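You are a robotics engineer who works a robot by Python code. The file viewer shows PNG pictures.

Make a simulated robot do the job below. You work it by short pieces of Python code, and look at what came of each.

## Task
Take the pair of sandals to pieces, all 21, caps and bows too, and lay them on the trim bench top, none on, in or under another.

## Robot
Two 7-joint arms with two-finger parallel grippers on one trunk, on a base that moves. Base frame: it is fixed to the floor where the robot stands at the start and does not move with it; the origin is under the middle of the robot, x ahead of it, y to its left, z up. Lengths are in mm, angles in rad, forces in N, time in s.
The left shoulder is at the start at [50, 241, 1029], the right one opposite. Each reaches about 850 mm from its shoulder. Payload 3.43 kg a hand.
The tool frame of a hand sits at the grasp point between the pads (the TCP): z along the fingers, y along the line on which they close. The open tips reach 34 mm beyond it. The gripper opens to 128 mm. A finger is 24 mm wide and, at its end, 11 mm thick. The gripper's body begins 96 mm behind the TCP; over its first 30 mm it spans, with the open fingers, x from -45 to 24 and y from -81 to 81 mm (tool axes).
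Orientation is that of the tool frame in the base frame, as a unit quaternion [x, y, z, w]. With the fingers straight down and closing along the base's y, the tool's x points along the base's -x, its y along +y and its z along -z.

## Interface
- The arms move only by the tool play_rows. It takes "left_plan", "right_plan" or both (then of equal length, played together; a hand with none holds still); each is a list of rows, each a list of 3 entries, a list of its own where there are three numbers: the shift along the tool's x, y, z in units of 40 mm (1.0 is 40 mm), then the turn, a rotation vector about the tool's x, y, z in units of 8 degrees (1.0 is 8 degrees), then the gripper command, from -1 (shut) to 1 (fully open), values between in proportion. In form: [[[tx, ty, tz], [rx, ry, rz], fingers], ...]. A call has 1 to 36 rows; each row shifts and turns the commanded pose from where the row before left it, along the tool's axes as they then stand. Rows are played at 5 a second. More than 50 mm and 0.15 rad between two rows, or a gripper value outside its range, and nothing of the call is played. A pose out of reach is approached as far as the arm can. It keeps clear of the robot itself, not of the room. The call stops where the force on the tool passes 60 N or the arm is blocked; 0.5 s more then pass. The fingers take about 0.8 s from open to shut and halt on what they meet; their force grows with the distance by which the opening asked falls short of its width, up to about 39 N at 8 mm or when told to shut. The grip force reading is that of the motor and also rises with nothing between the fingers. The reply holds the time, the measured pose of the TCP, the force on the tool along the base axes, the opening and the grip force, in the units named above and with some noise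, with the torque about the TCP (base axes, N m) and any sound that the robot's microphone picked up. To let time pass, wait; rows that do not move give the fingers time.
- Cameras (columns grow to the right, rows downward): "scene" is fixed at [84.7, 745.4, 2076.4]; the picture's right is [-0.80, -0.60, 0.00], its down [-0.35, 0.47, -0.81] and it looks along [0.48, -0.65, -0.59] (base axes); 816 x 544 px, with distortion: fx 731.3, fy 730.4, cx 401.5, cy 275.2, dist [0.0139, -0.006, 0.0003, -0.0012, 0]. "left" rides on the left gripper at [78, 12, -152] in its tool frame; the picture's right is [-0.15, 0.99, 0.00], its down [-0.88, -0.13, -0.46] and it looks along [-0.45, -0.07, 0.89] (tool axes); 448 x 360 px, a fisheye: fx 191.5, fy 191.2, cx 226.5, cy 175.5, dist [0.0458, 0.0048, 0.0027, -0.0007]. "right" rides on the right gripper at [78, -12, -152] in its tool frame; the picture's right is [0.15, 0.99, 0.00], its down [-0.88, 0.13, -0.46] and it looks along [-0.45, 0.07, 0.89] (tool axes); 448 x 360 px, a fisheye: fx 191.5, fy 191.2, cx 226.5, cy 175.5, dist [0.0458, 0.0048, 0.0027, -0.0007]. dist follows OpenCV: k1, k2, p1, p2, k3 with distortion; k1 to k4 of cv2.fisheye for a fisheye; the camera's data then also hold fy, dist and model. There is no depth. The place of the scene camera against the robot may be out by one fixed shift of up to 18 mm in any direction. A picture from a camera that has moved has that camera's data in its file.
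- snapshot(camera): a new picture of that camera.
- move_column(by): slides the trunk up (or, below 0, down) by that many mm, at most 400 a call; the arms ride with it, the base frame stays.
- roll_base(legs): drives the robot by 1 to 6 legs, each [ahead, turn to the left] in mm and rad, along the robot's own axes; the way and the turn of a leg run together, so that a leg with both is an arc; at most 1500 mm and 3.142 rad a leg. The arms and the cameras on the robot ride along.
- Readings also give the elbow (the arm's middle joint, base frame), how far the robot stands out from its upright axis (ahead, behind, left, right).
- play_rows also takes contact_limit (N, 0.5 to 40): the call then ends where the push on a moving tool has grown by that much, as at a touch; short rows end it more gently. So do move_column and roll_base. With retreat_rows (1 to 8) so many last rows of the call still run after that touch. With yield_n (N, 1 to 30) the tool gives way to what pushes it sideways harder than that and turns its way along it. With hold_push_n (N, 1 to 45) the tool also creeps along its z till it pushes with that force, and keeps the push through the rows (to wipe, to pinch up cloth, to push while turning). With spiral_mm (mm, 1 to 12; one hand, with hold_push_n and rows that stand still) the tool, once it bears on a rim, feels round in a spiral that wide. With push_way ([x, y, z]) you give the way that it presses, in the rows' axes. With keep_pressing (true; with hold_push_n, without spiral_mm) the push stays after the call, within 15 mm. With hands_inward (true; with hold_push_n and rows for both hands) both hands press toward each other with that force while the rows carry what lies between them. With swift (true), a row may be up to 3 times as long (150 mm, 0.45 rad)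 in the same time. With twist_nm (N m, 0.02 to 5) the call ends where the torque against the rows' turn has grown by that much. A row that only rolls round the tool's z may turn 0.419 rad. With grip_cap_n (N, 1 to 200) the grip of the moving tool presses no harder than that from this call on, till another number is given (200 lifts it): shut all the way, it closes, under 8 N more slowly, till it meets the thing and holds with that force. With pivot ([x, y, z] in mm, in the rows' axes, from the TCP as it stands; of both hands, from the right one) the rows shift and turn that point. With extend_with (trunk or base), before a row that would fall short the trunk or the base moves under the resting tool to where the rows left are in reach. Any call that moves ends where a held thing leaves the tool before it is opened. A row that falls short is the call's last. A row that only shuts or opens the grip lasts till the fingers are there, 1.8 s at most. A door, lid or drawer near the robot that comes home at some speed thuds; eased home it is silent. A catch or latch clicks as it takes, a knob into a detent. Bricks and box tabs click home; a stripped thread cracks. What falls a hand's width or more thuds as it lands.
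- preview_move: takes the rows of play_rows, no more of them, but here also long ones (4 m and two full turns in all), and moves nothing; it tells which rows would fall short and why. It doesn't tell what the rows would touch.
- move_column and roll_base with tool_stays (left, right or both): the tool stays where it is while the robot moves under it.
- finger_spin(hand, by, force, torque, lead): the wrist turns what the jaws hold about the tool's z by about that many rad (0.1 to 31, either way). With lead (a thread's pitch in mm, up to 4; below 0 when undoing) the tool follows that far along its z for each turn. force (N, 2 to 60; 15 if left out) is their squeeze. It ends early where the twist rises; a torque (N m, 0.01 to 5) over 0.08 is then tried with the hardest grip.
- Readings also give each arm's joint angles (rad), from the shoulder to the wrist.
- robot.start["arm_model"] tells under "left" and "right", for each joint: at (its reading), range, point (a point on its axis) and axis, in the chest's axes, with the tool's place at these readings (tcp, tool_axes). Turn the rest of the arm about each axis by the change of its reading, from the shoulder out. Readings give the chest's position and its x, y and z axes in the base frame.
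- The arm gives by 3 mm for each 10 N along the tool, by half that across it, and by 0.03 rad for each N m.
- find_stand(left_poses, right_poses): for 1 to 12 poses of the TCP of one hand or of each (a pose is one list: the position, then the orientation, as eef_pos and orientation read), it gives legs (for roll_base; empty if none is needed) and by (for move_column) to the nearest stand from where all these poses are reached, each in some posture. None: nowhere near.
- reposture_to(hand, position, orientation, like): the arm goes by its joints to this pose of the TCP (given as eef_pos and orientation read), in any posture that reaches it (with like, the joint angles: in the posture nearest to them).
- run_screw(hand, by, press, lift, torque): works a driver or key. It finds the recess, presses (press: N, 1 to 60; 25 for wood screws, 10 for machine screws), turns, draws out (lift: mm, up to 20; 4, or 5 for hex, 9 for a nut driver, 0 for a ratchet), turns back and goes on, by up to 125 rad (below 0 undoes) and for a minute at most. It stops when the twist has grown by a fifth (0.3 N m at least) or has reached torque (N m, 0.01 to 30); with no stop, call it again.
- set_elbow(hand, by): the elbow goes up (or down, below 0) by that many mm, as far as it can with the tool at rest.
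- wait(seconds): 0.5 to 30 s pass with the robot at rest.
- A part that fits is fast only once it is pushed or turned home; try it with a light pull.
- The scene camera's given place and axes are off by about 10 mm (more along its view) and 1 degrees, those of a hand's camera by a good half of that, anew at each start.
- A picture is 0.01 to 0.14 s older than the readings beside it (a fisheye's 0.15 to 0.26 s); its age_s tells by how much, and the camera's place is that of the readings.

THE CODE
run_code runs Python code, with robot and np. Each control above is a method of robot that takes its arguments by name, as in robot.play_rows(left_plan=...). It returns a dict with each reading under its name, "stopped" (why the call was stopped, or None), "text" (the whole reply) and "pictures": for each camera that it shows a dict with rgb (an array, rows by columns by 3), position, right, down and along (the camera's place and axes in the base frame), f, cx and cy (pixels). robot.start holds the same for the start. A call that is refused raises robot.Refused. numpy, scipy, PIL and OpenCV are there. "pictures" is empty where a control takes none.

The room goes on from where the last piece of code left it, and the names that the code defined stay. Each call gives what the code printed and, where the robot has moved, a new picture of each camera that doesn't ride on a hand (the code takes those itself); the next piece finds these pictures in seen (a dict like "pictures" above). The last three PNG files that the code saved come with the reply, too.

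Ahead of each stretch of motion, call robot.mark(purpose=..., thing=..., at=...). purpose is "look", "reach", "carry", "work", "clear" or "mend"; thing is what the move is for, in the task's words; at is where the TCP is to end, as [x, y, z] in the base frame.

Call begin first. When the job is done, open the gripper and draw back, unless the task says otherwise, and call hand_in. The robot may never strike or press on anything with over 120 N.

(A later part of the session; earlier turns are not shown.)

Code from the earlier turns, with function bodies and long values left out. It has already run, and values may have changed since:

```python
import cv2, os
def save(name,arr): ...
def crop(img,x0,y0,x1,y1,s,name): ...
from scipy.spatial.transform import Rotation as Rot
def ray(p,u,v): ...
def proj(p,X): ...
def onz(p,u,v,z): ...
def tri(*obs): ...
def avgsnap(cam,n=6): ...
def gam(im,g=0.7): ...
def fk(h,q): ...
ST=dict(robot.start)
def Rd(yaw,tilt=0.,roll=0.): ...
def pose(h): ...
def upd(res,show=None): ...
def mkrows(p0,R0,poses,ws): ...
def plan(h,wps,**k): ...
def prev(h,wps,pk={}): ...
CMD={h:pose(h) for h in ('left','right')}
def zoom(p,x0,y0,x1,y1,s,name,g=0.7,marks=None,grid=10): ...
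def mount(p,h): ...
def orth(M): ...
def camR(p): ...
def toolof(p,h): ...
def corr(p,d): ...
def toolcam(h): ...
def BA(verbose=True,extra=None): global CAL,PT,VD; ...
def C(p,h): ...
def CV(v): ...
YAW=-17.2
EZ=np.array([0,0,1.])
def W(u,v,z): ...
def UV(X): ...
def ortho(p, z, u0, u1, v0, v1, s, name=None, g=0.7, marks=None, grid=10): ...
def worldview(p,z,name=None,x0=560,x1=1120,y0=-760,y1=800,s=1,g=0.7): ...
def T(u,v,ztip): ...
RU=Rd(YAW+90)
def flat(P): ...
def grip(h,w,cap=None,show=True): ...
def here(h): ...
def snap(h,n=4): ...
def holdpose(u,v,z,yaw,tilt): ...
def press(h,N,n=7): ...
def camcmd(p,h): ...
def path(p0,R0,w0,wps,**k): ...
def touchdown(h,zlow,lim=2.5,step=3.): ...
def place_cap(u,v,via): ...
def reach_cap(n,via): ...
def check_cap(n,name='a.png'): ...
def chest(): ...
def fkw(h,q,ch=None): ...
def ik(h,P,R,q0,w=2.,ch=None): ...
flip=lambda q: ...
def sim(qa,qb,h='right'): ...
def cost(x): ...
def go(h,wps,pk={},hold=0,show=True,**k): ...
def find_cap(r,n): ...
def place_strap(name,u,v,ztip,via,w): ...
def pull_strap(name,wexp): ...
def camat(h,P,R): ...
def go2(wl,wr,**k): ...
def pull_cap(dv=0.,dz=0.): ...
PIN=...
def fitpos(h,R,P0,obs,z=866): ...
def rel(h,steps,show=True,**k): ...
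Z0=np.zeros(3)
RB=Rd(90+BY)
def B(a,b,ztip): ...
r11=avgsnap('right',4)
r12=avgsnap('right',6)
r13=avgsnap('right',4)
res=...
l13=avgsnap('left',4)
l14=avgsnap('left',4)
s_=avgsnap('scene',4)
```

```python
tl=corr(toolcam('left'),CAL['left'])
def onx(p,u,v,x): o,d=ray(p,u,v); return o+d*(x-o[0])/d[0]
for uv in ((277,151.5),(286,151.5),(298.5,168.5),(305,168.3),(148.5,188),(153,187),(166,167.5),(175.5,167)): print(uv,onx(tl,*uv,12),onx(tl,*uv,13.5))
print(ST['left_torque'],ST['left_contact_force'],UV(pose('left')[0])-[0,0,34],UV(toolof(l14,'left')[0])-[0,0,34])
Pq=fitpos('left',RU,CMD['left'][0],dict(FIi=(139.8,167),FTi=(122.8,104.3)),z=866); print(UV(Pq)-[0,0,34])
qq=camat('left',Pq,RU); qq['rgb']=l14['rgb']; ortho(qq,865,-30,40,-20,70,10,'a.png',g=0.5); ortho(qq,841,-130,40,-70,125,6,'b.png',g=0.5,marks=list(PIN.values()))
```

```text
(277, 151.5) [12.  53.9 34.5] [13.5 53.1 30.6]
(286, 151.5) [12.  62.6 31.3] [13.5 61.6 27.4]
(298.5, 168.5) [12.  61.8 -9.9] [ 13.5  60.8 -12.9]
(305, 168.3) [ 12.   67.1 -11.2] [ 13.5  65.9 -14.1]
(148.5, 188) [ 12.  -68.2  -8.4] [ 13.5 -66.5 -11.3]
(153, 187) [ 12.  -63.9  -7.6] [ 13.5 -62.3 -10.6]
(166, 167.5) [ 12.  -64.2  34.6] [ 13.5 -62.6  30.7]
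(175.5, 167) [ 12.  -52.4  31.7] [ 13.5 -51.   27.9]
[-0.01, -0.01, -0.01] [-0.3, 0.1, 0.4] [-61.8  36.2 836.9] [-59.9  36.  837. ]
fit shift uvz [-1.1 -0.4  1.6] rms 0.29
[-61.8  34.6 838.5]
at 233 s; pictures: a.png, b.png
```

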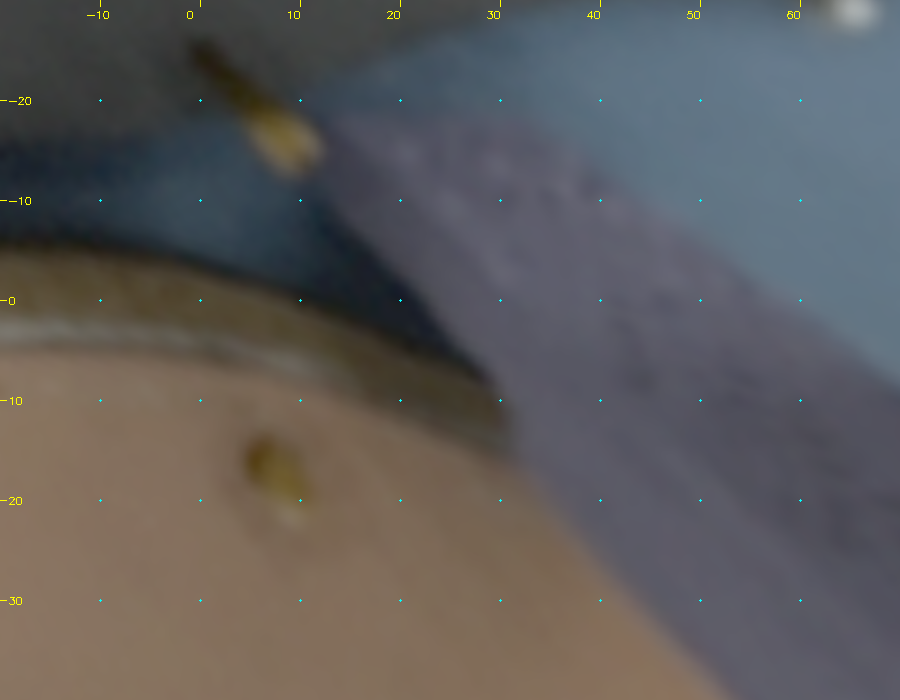

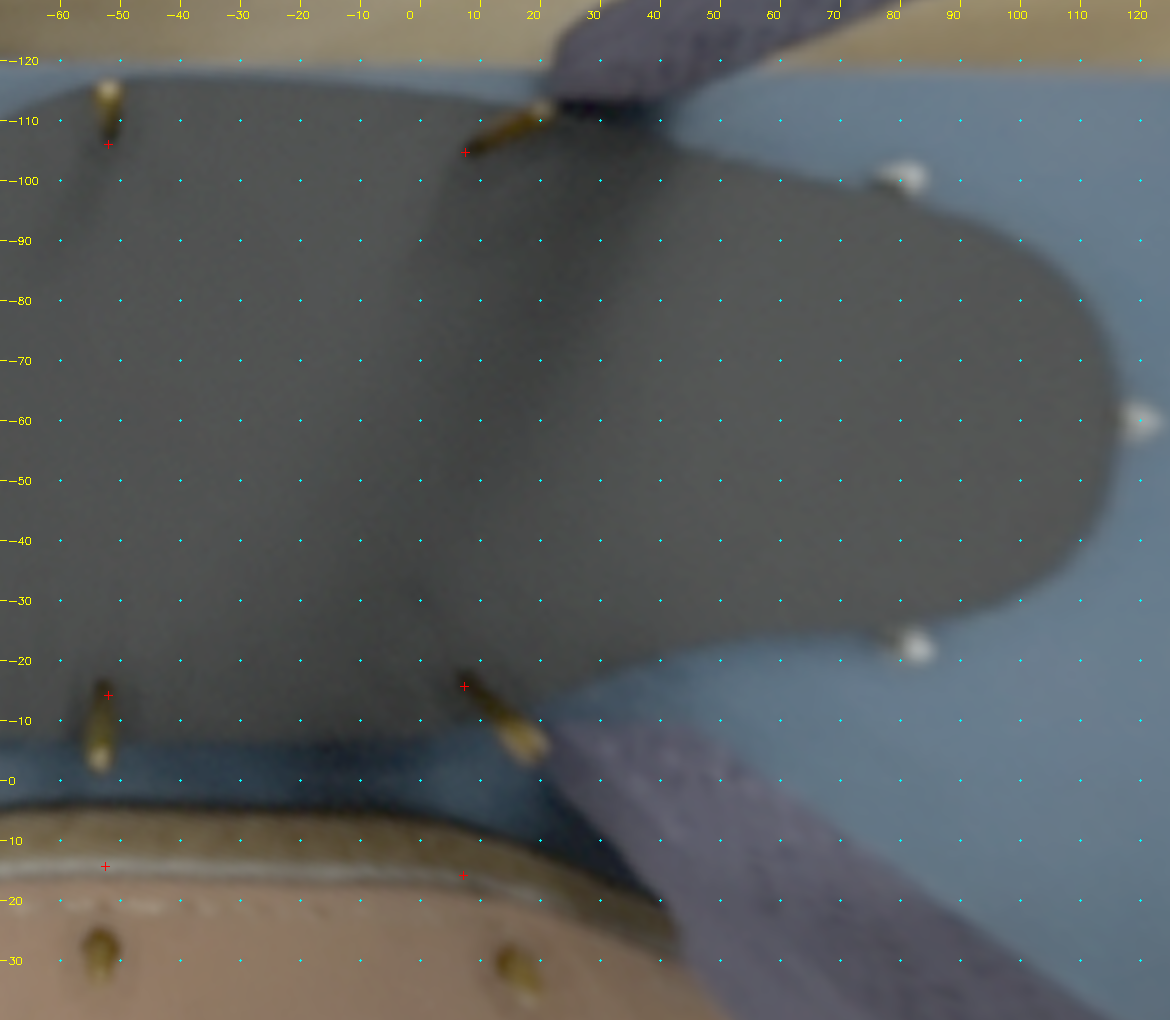

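```python
robot.mark(purpose='work',thing='outsole',at=(here('left')+[0,0,14]).tolist())
rel('left',[(EZ*0.5,106),(Z0,0)],grip_cap_n=30); print(ST['left_torque'])
assert 90<ST['left_finger_gap']<100
res=go('left',[(here('left')+[0,0,14],None,None)],pk=dict(step=4),contact_limit=7); print(ST['left_torque'])
l15=avgsnap('left',4); save('a.png',np.hstack([zoom(l14,130,0,310,245,4,'t.png',g=0.5),zoom(l15,130,0,310,245,4,'t.png',g=0.5)])); os.remove('t.png')
```

```text
left t 233.9 pos [ 818.8 -123.3  870.9] yaw 73.1 z [-0.001, 0.002, -1.0] F [-0.8, 0.7, 0.0] gap 95.9 grip 27.1 stop: None
    ["left joints allow a turn about the tool's z of: [2.269, -3.665]"]
[-0.02, -0.02, 0.0]
left t 235.5 pos [ 819.5 -124.8  886. ] yaw 73.1 z [-0.001, 0.004, -1.0] F [0.1, 0.6, -1.6] gap 95.7 grip 27.1 stop: None
    ["left joints allow a turn about the tool's z of: [2.269, -3.665]"]
[0.05, -0.01, 0.03]
at 236 s; pictures: scene, a.png
```

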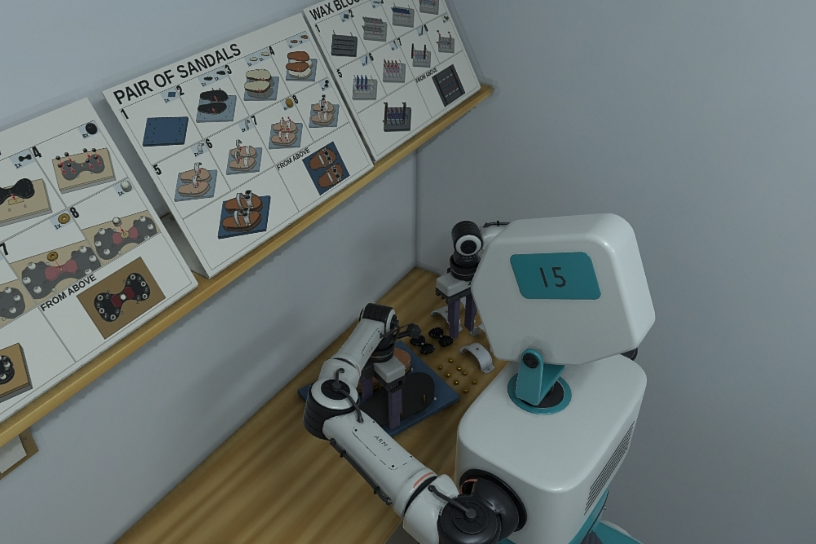

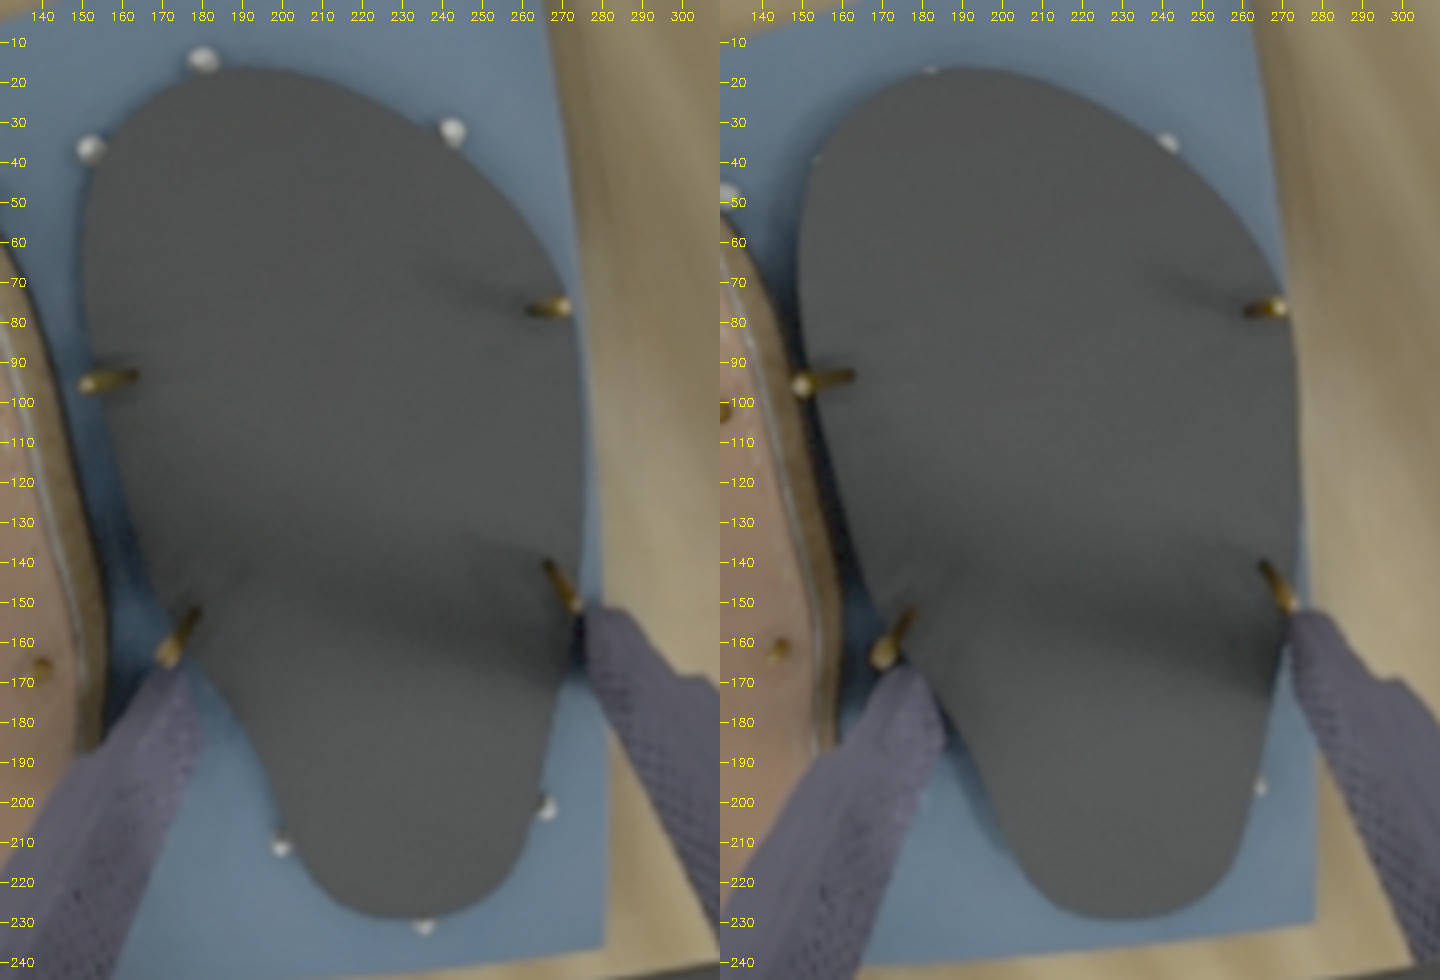

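```python
robot.mark(purpose='carry',thing='outsole',at=B(75,190,821).tolist())
res=go('left',[(T(-63,38,882),None,None),(T(-110,150,884),Rd(YAW+97),None),(B(75,190,860),RB,None),(B(75,190,828),None,None)],pk=dict(step=32))
assert not res['stopped']
touchdown('left',816,lim=3,step=2.5)
l16=avgsnap('left',4); zoom(l16,80,0,420,260,3,'a.png')
print(ST['left_joint angles'],ST['right_joint angles'],ST['stands out'],ST['chest position'])
# stand for the far sandal
for ahead,hd in ((0,-15),(0,-18),(25,-14),(30,-16)):
    t=np.radians(hd); ch=(np.array([346+ahead*np.cos(t/2),-43+ahead*np.sin(t/2),1149.]),Rot.from_euler('z',t).as_matrix())
    q=np.array([1.72,-0.11,-1.8,1.15,-1.33,1.4,-0.64]); out=[]
    for P_,R_ in ((T(60.7,33,862),RU),(T(60.7,33,900),RU),(T(60.7,33,837),RU),(B(325,450,821),RB),(B(325,190,821),RB),(B(200,190,821),RB)):
        q_,e=ik('left',P_,R_,q,ch=ch); out.append((round(e,1),round(q_[1],2),round(q_[3],2)))
    print(ahead,hd,[tuple(map(float,o)) for o in out])
```

```text
left t 238.9 pos [695.1 195.6 859.8] yaw 94.1 z [-0.001, -0.001, -1.0] F [-0.7, -0.3, -1.7] gap 96.0 grip 27.2 stop: None
    ["left joints allow a turn about the tool's z of: [2.618, -3.316]"]
touch tip z 819.6 F [0.1, -0.2, -0.6] gap 96.0 
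[1.74, 1.031, -1.974, 2.224, -1.658, 1.311, -0.318] [1.908, 1.161, -1.81, 1.876, 1.719, -1.6, 1.007] [475.0, 280.0, 563.0, 584.0] [347.4, -41.4, 1147.5]
0 -15 [(0.0, -0.02, 0.7), (0.0, -0.02, 0.7), (0.0, -0.03, 0.68), (0.0, 1.27, 0.96), (0.0, 0.98, 1.38), (0.0, 1.27, 1.97)]
0 -18 [(0.0, 0.09, 0.83), (0.0, 0.09, 0.83), (0.0, 0.08, 0.82), (0.0, 1.37, 1.01), (0.0, 1.08, 1.44), (0.0, 1.37, 2.01)]
25 -14 [(0.0, 0.02, 0.88), (0.0, 0.03, 0.88), (0.0, 0.02, 0.87), (0.0, 1.34, 1.09), (0.0, 1.02, 1.49), (0.0, 1.3, 2.05)]
30 -16 [(0.0, 0.1, 0.99), (0.0, 0.11, 0.99), (0.0, 0.1, 0.98), (0.0, 1.42, 1.14), (0.0, 1.1, 1.56), (0.0, 1.38, 2.1)]
at 240 s; pictures: scene, a.png
```

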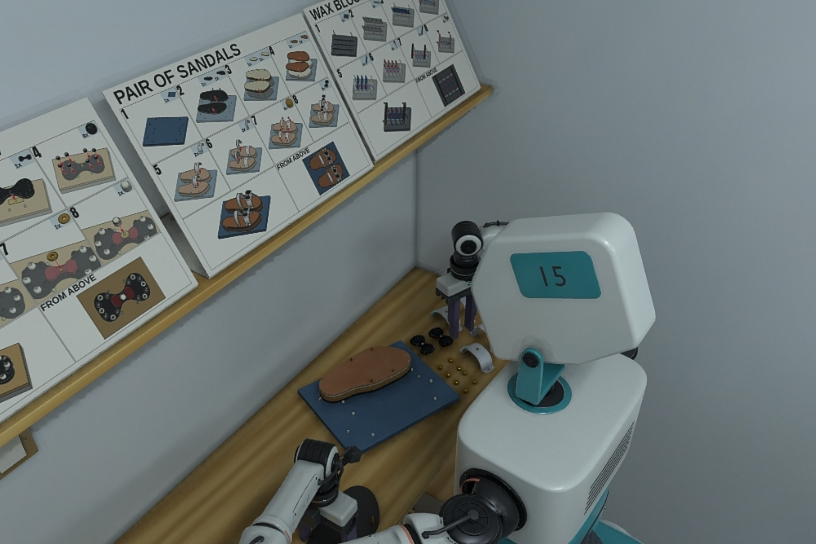

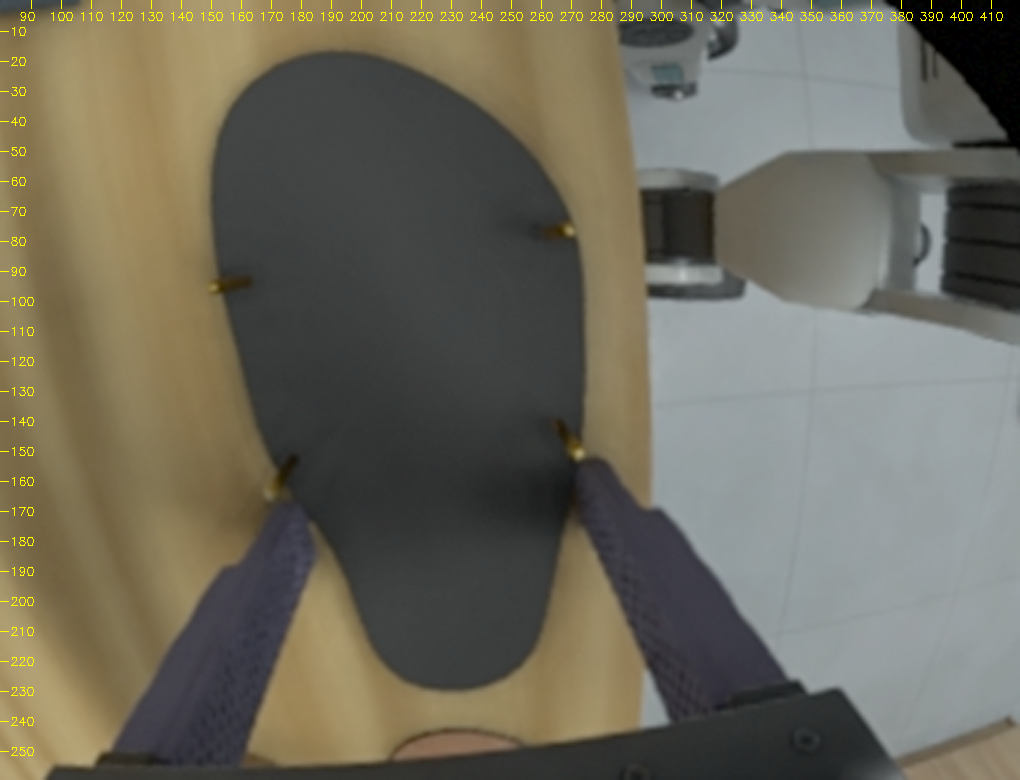

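```python
robot.mark(purpose='clear',thing='outsole',at=B(75,190,900).tolist())
grip('left',106,show=False)
go('left',[(B(75,190,900),None,106)],show=False)
robot.mark(purpose='reach',thing='insole',at=T(60.7,33,865).tolist())
res=upd(robot.roll_base(legs=[[0,-0.30]]),['left','right'])
print(ST['robot x, y, heading'],ST['right_elbow'],ST['stands out'])
l17=avgsnap('left',4); Pa,Ra=pose('left'); Pb,Rb=toolof(l17,'left'); CMD['left']=((Pa+Pb)/2,orth(Ra+Rb)); CMD['right']=pose('right'); print(Pa,Pb)
go('left',[(T(30,130,900),Rd(YAW+90+2),62),(T(60.7,33,897),RU,None),(T(60.7,33,878),None,None)])
print(ST['left_joint angles'])
l18=avgsnap('left',6); zoom(l18,130,50,330,250,6,'a.png',marks=proj(camcmd(l18,'left'),[W(*PIN[n],866) for n in PIN if n[0]=='F']))
```

```text
left t 243.8 pos [752.1  78.7 933.4] yaw 76.8 z [-0.002, -0.004, -1.0] F [0.5, 0.9, 0.7] gap 105.9 grip 0.1 stop: None
right t 243.8 pos [ 655.8 -492.6  964.2] yaw -34.6 z [0.0, 0.0, -1.0] F [0.1, 0.3, 0.5] gap 35.8 grip 0.1 stop: None
[342.8, -41.9, -0.299] [372.3, -589.2, 1187.8] [475.0, 280.0, 565.0, 583.0]
[752.1  78.7 933.4] [752.4  80.3 933.5]
left t 246.6 pos [ 935.7 -164.2  910.8] yaw 72.8 z [0.003, 0.002, -1.0] F [0.7, 0.0, 1.0] gap 61.7 grip 0.1 stop: None
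    ["left joints allow a turn about the tool's z of: [2.094, -3.84]"]
[1.648, 0.059, -1.759, 0.796, -1.391, 1.496, -0.848]
at 247 s; pictures: scene, a.png
```

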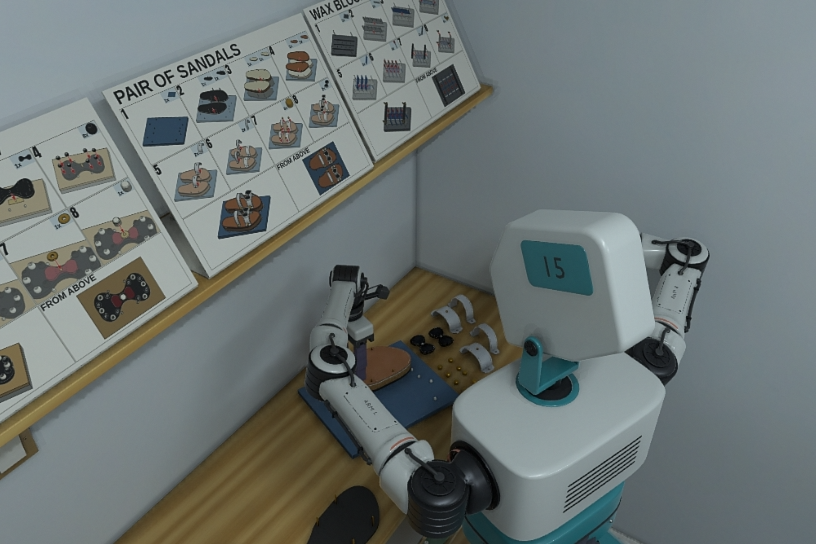

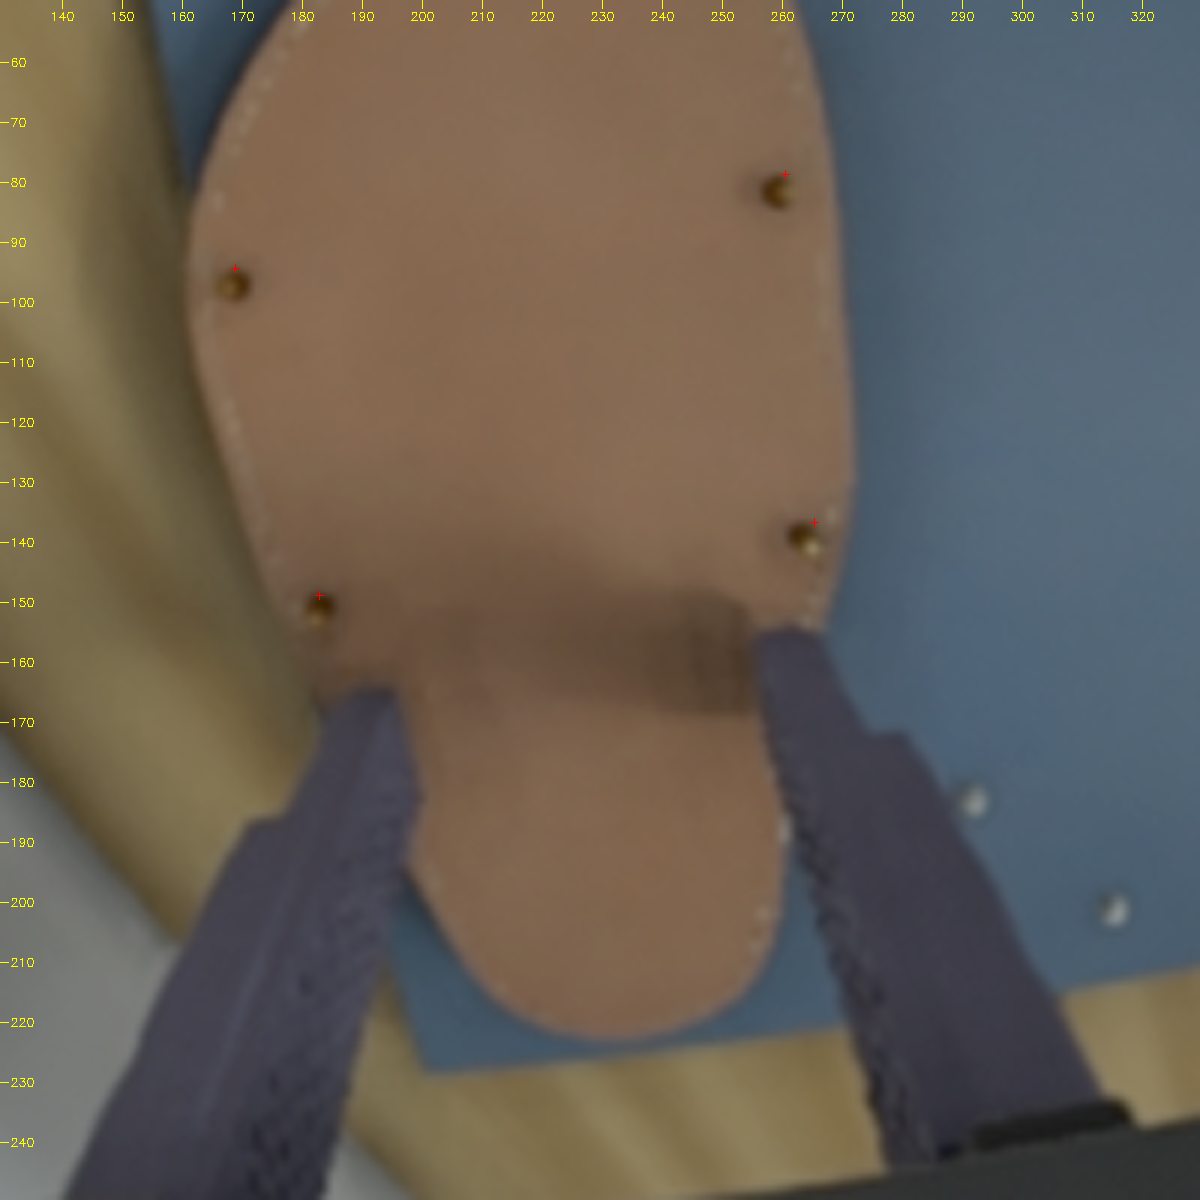

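```python
Pq=fitpos('left',RU,here('left'),dict(FTo=(168.5,97.2),FIo=(183,151),FTi=(259.3,81.5),FIi=(263.3,139)),z=865)
Pq[2]=pose('left')[0][2]*0.5+here('left')[2]*0.5; CMD['left']=(Pq,RU)
robot.mark(purpose='reach',thing='insole',at=T(60.5,32,862).tolist())
go('left',[(T(60.5,32,869.5),RU,None)],pk=dict(step=10),show=False)
res=touchdown('left',859,lim=2,step=1.5); print(ST['left_torque']); assert res['stopped']
Fz=max(0,ST['left_contact_force'][2]); dn=3.6-0.3*min(Fz,2)
res=rel('left',[(EZ*1.0,108),(Z0,108),(-EZ*dn/2,108),(-EZ*dn/2,108)],contact_limit=3); assert not res['stopped']
robot.mark(purpose='work',thing='insole',at=(here('left')+[0,0,12]).tolist())
grip('left',0,25); assert 92<ST['left_finger_gap']<102
l19=avgsnap('left',4)
res=go('left',[(here('left')+[0,0,12],None,None)],pk=dict(step=3.5),contact_limit=6)
l20=avgsnap('left',4); save('a.png',np.hstack([zoom(l19,140,10,310,240,4,'t.png'),zoom(l20,140,10,310,240,4,'t.png')])); os.remove('t.png')
s_=avgsnap('scene',4); zoom(s_,310,320,440,420,7,'c.png',g=0.6)
```

```text
fit shift uvz [-1.4 -2.9  1. ] rms 0.26
touch tip z 865.5 F [-0.3, 0.4, 1.3] gap 61.7 
[-0.02, 0.02, 0.0]
left t 251.6 pos [ 937.6 -160.4  896.7] yaw 72.8 z [0.003, 0.002, -1.0] F [1.0, 0.6, 0.5] gap 108.1 grip 0.1 stop: None
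    ["left joints allow a turn about the tool's z of: [2.094, -3.84]"]
left t 252.6 pos [ 937.9 -160.3  896.5] yaw 72.9 z [0.002, 0.001, -1.0] F [0.6, 0.3, -0.6] gap 95.5 grip 22.8 stop: None
    ["left joints allow a turn about the tool's z of: [2.094, -3.84]"]
left t 254.2 pos [ 936.2 -160.5  908.6] yaw 72.8 z [0.003, 0.002, -1.0] F [-0.4, 0.0, 0.2] gap 95.5 grip 23.2 stop: None
    ["left joints allow a turn about the tool's z of: [2.094, -3.84]"]
at 254 s; pictures: scene, a.png, c.png
```

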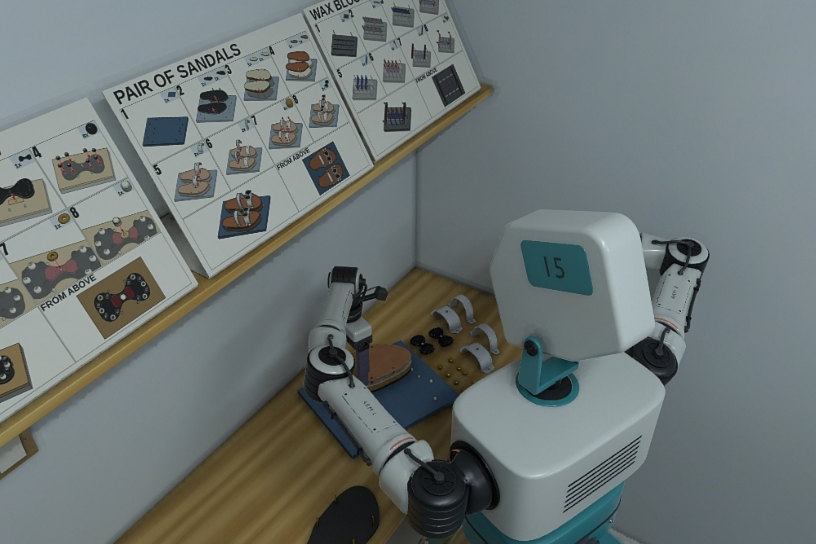

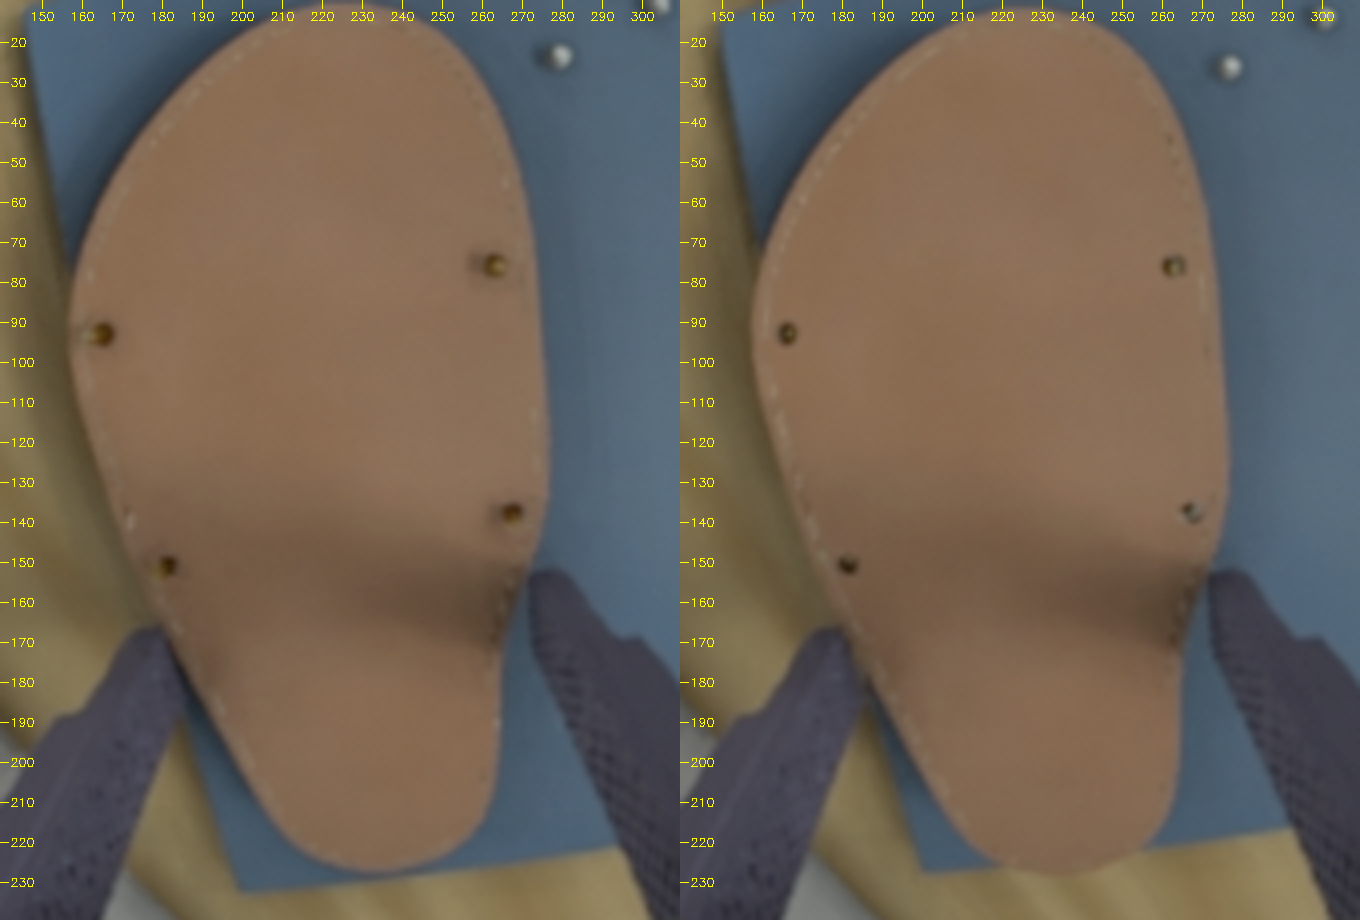

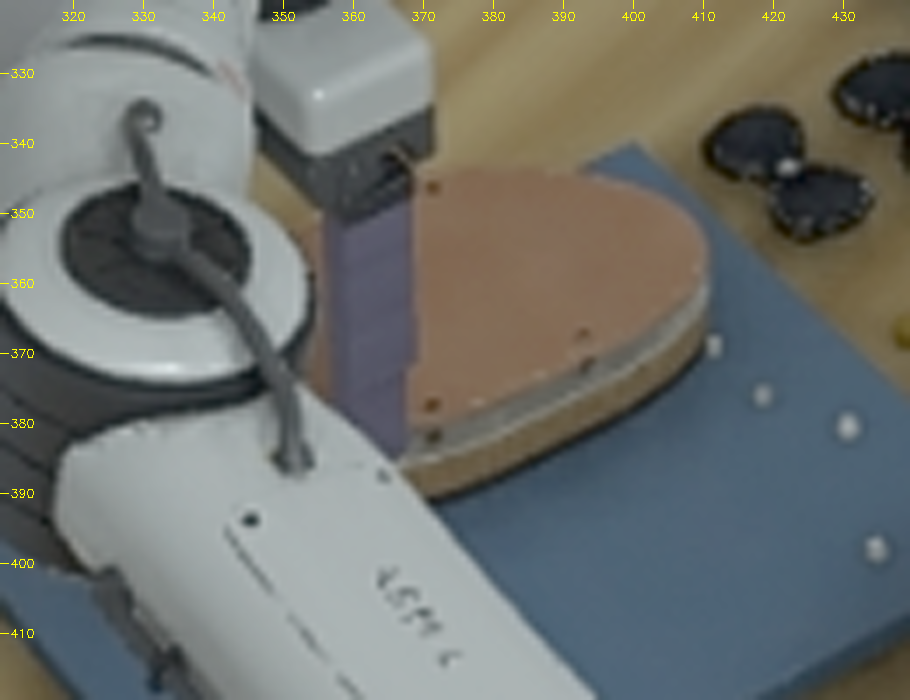

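```python
robot.mark(purpose='carry',thing='insole',at=B(326,450,821).tolist())
res=go('left',[(T(60.5,36,893),None,None),(B(315,40,895),Rd(YAW+102),None),(B(326,450,868),RB,None),(B(326,450,828),None,None)],pk=dict(step=32))
assert not res['stopped']; print(ST['left_joint angles'])
touchdown('left',816,lim=2.5,step=2.5)
l21=avgsnap('left',4); zoom(l21,60,0,440,260,3,'b.png')
robot.mark(purpose='clear',thing='insole',at=B(326,450,865).tolist())
grip('left',108,show=False)
robot.mark(purpose='reach',thing='midsole',at=T(60.5,32,847).tolist())
go('left',[(B(326,450,868),None,108),(B(312,0,895),Rd(YAW+98),None),(T(60.5,32,893),RU,None),(T(60.5,32,868),None,None)])
touchdown('left',847,lim=3,step=5)
l22=avgsnap('left',4); zoom(l22,120,50,320,230,5,'a.png',marks=proj(camcmd(l22,'left'),[W(*PIN[n],860) for n in PIN if n[0]=='F']))
```

```text
left t 259.4 pos [931.6 473.1 862.3] yaw 93.8 z [-0.003, -0.0, -1.0] F [-0.3, -1.3, 0.1] gap 95.5 grip 22.4 stop: None
    ["left joints allow a turn about the tool's z of: [1.396, -4.538]"]
[1.569, 1.34, -1.78, 0.974, -1.454, 1.4, -1.581]
touch tip z 820.7 F [-0.4, -0.7, 0.7] gap 95.2 
left t 265.8 pos [ 935.1 -161.3  902.7] yaw 73.0 z [-0.001, 0.002, -1.0] F [-0.4, -0.1, -0.5] gap 108.2 grip 0.1 stop: None
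    ["left joints allow a turn about the tool's z of: [2.094, -3.84]"]
NO TOUCH tip z 847.0 F [0.5, 0.1, -0.2] gap 108.2
at 267 s; pictures: scene, b.png, a.png
```

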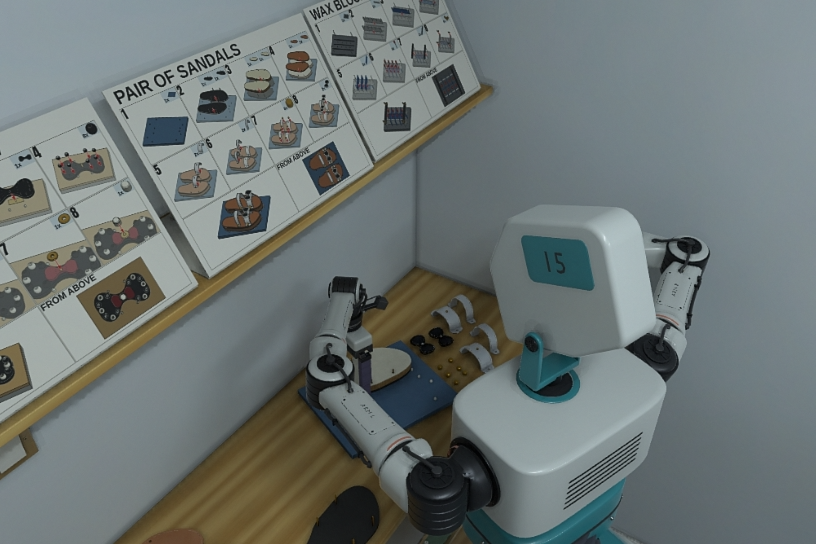

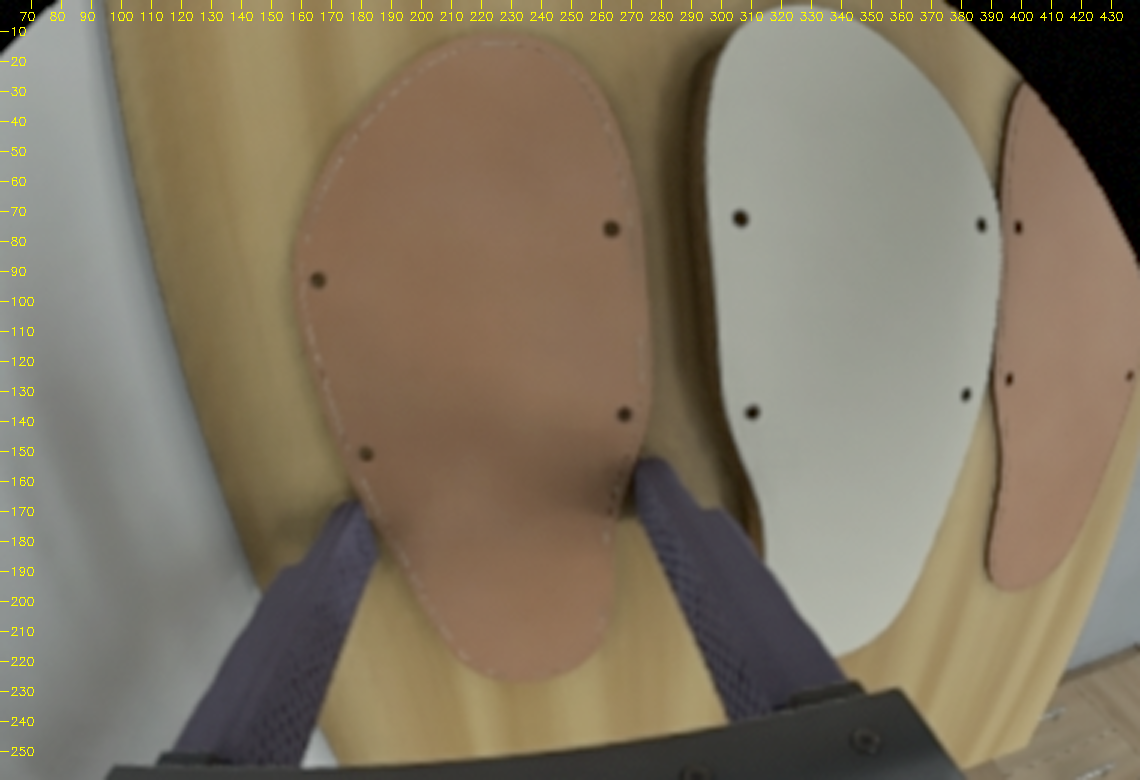

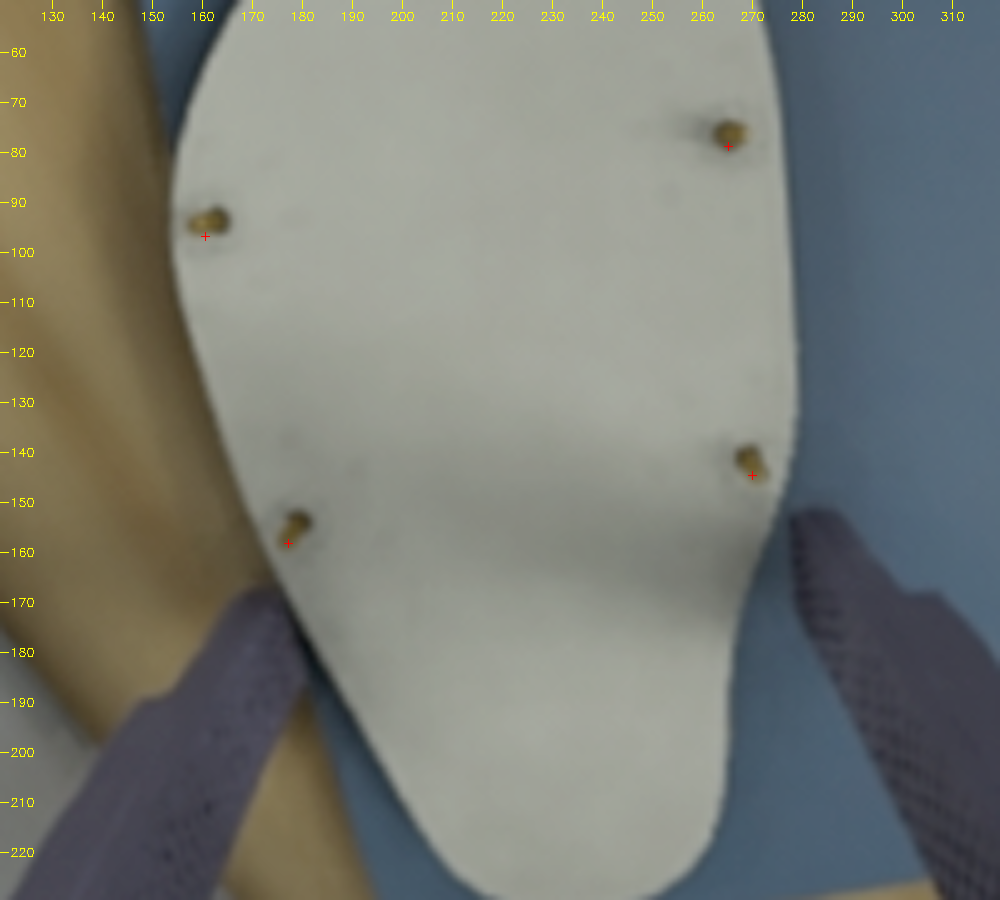

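```python
robot.mark(purpose='work',thing='midsole',at=(here('left')+[0,0,40]).tolist())
grip('left',0,28); print(ST['left_torque']); assert 92<ST['left_finger_gap']<101
lat=np.hypot(*ST['left_contact_force'][:2])
res=go('left',[(here('left')+[0,0,40 if lat<2 else 12],None,None)],pk=dict(step=5,ease=(True,False)),contact_limit=6)
s_=avgsnap('scene',4); zoom(s_,300,320,440,420,7,'c.png',g=0.6)
```

```text
left t 268.1 pos [ 937.5 -161.4  880.7] yaw 73.0 z [-0.001, 0.002, -1.0] F [-0.7, -0.2, -0.2] gap 96.2 grip 25.5 stop: None
    ["left joints allow a turn about the tool's z of: [2.094, -3.84]"]
[0.02, -0.05, 0.03]
left t 270.3 pos [ 935.7 -159.2  922.4] yaw 73.0 z [-0.001, 0.002, -1.0] F [0.1, 0.6, -0.7] gap 96.2 grip 24.9 stop: None
    ["left joints allow a turn about the tool's z of: [2.094, -3.84]"]
at 270 s; pictures: scene, c.png
```

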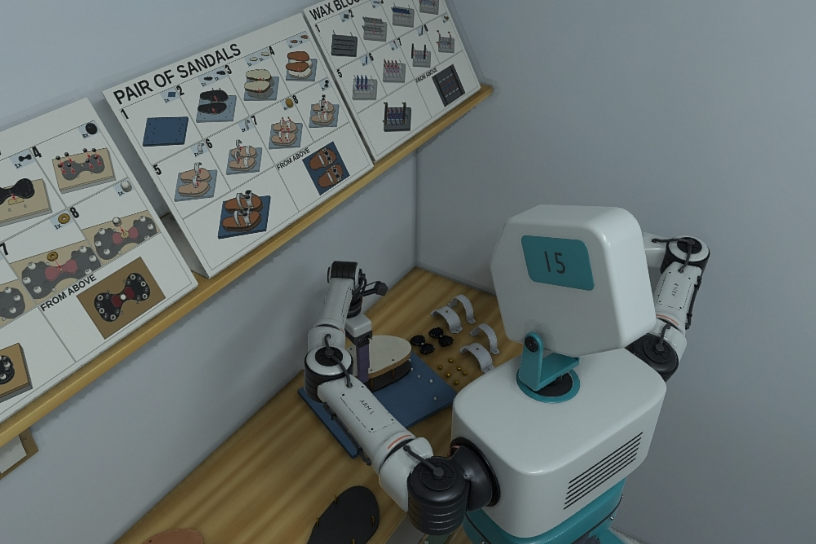

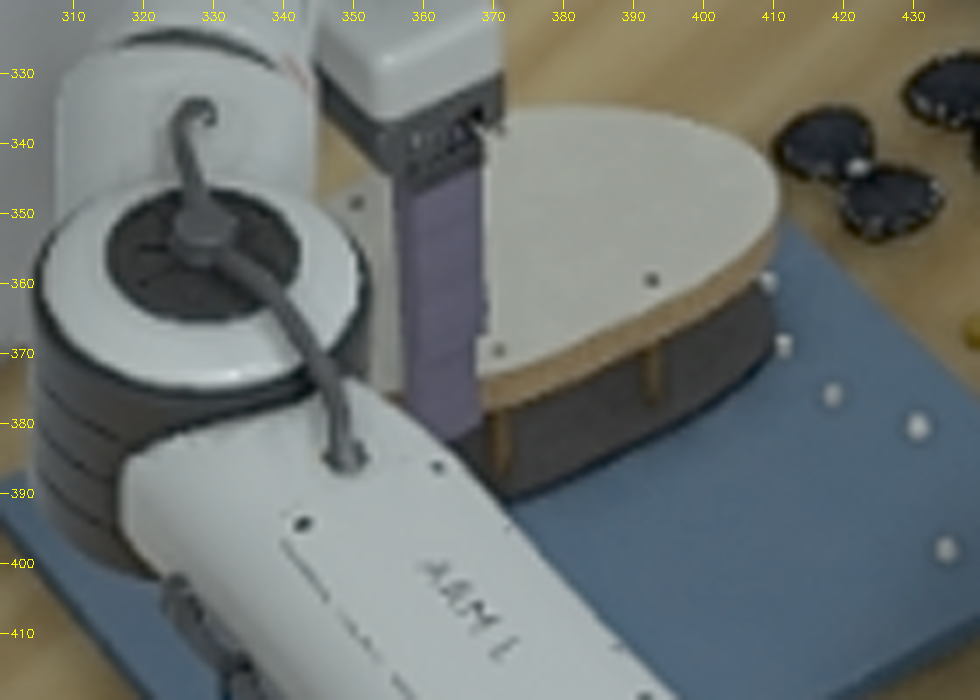

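```python
robot.mark(purpose='carry',thing='midsole',at=B(326,190,825).tolist())
res=go('left',[(T(60.5,39,901),None,None),(B(318,110,902),Rd(YAW+107),None),(B(326,190,875),RB,None),(B(326,190,833),None,None)],pk=dict(step=36))
assert not res['stopped']
touchdown('left',820,lim=3,step=3)
l23=avgsnap('left',4); zoom(l23,60,0,440,260,3,'b.png')
robot.mark(purpose='clear',thing='midsole',at=B(326,190,875).tolist())
grip('left',108,show=False)
robot.mark(purpose='reach',thing='outsole',at=T(60.3,31,837).tolist())
go('left',[(B(326,190,878),None,108),(B(305,-60,890),Rd(YAW+95),None),(T(60.3,31,885),RU,None),(T(60.3,31,848),None,None)])
touchdown('left',834,lim=2.5,step=3)
l24=avgsnap('left',4); zoom(l24,120,0,320,240,4,'a.png',g=0.5)
```

```text
left t 273.6 pos [951.2 216.2 869.2] yaw 93.9 z [0.001, 0.001, -1.0] F [-0.2, 0.8, -1.4] gap 96.2 grip 25.5 stop: None
    ["left joints allow a turn about the tool's z of: [2.094, -3.84]"]
touch tip z 824.3 F [0.4, -0.5, -0.1] gap 96.2 
left t 279.2 pos [ 936.8 -162.   880.6] yaw 73.1 z [-0.001, 0.004, -1.0] F [0.0, -0.2, -1.0] gap 108.2 grip 0.0 stop: None
    ["left joints allow a turn about the tool's z of: [2.094, -3.84]"]
touch tip z 835.6 F [-0.2, -0.1, -0.3] gap 108.2
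at 281 s; pictures: scene, b.png, a.png
```

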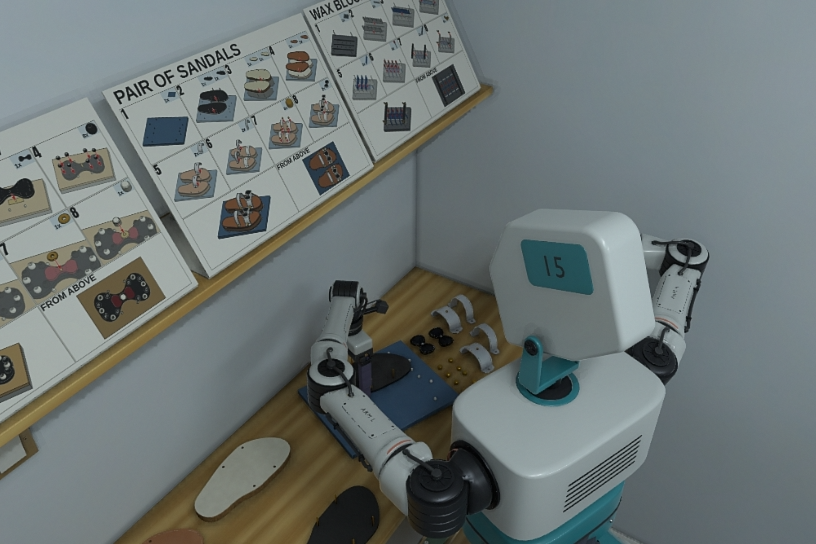

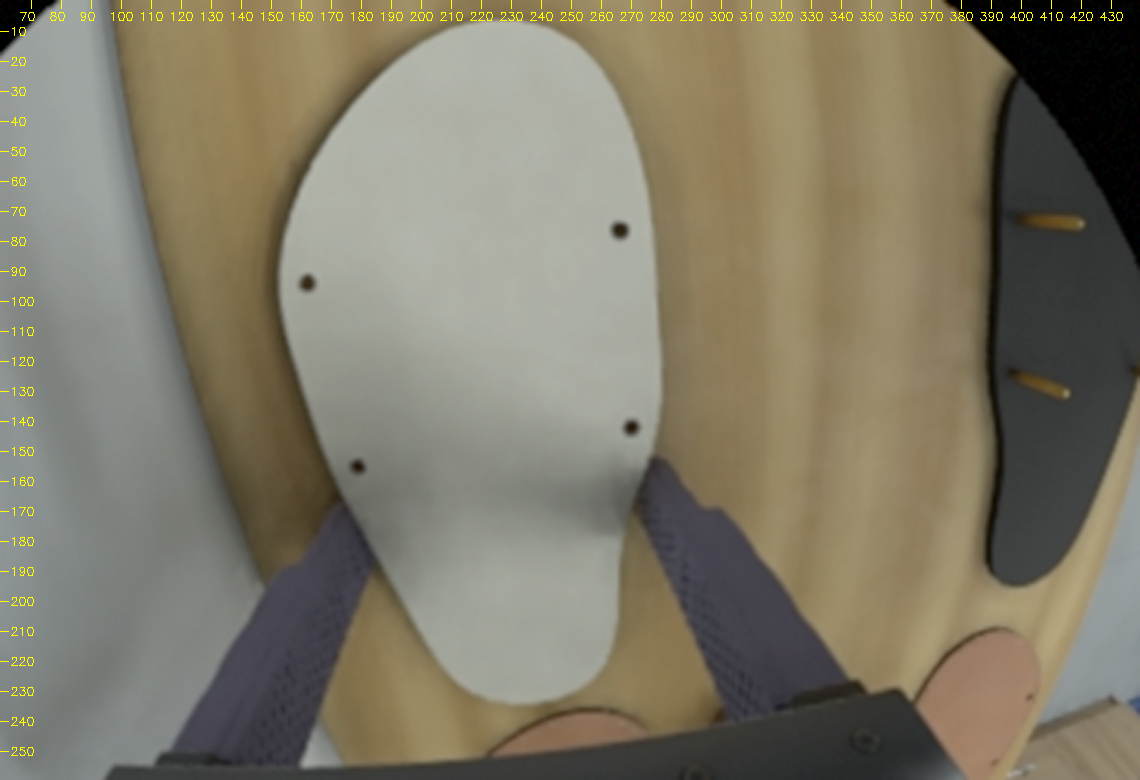

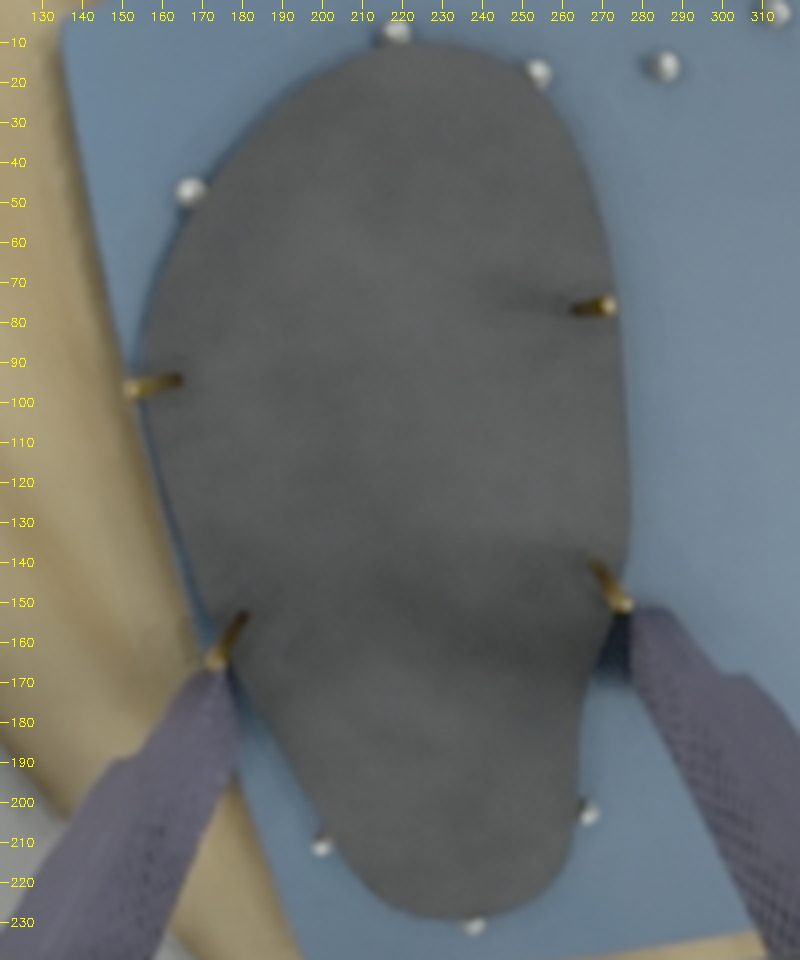

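```python
robot.mark(purpose='work',thing='outsole',at=(here('left')+[0,0,14]).tolist())
rel('left',[(EZ*0.5,108),(Z0,0)],grip_cap_n=30); assert 90<ST['left_finger_gap']<101
res=go('left',[(here('left')+[0,0,14],None,None)],pk=dict(step=4),contact_limit=7); assert not res['stopped']
l25=avgsnap('left',4); zoom(l25,120,0,320,240,3,'b.png',g=0.5)
d=np.abs(l25['rgb'][20:220,175:255].astype(float)/l25['rgb'][100:120,200:240].mean()-l24['rgb'][20:220,175:255].astype(float)/l24['rgb'][100:120,200:240].mean()).mean(); print(d); assert d<0.15
robot.mark(purpose='carry',thing='outsole',at=B(200,190,821).tolist())
res=go('left',[(T(58,36,880),None,None),(B(215,110,884),Rd(YAW+107),None),(B(200,190,882),RB,None),(B(200,190,828),None,None)],pk=dict(step=32))
assert not res['stopped']
touchdown('left',816,lim=3,step=2.5)
l26=avgsnap('left',4); zoom(l26,40,0,440,260,3,'a.png')
```

```text
left t 282.1 pos [ 937.1 -161.3  869.6] yaw 72.8 z [-0.001, 0.004, -1.0] F [0.5, 0.4, -1.2] gap 96.6 grip 27.0 stop: None
    ["left joints allow a turn about the tool's z of: [2.094, -3.84]"]
left t 283.5 pos [ 935.9 -161.7  883.5] yaw 72.8 z [0.001, 0.006, -1.0] F [-0.4, 0.4, -0.8] gap 96.6 grip 26.7 stop: None
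    ["left joints allow a turn about the tool's z of: [2.094, -3.84]"]
0.044175303457390444
left t 287.3 pos [823.9 205.7 861.8] yaw 94.0 z [0.001, 0.004, -1.0] F [0.3, -0.4, -1.2] gap 96.6 grip 26.9 stop: None
    ["left joints allow a turn about the tool's z of: [2.443, -3.491]"]
touch tip z 820.3 F [-0.5, 0.3, 0.6] gap 96.6
at 289 s; pictures: scene, b.png, a.png
```

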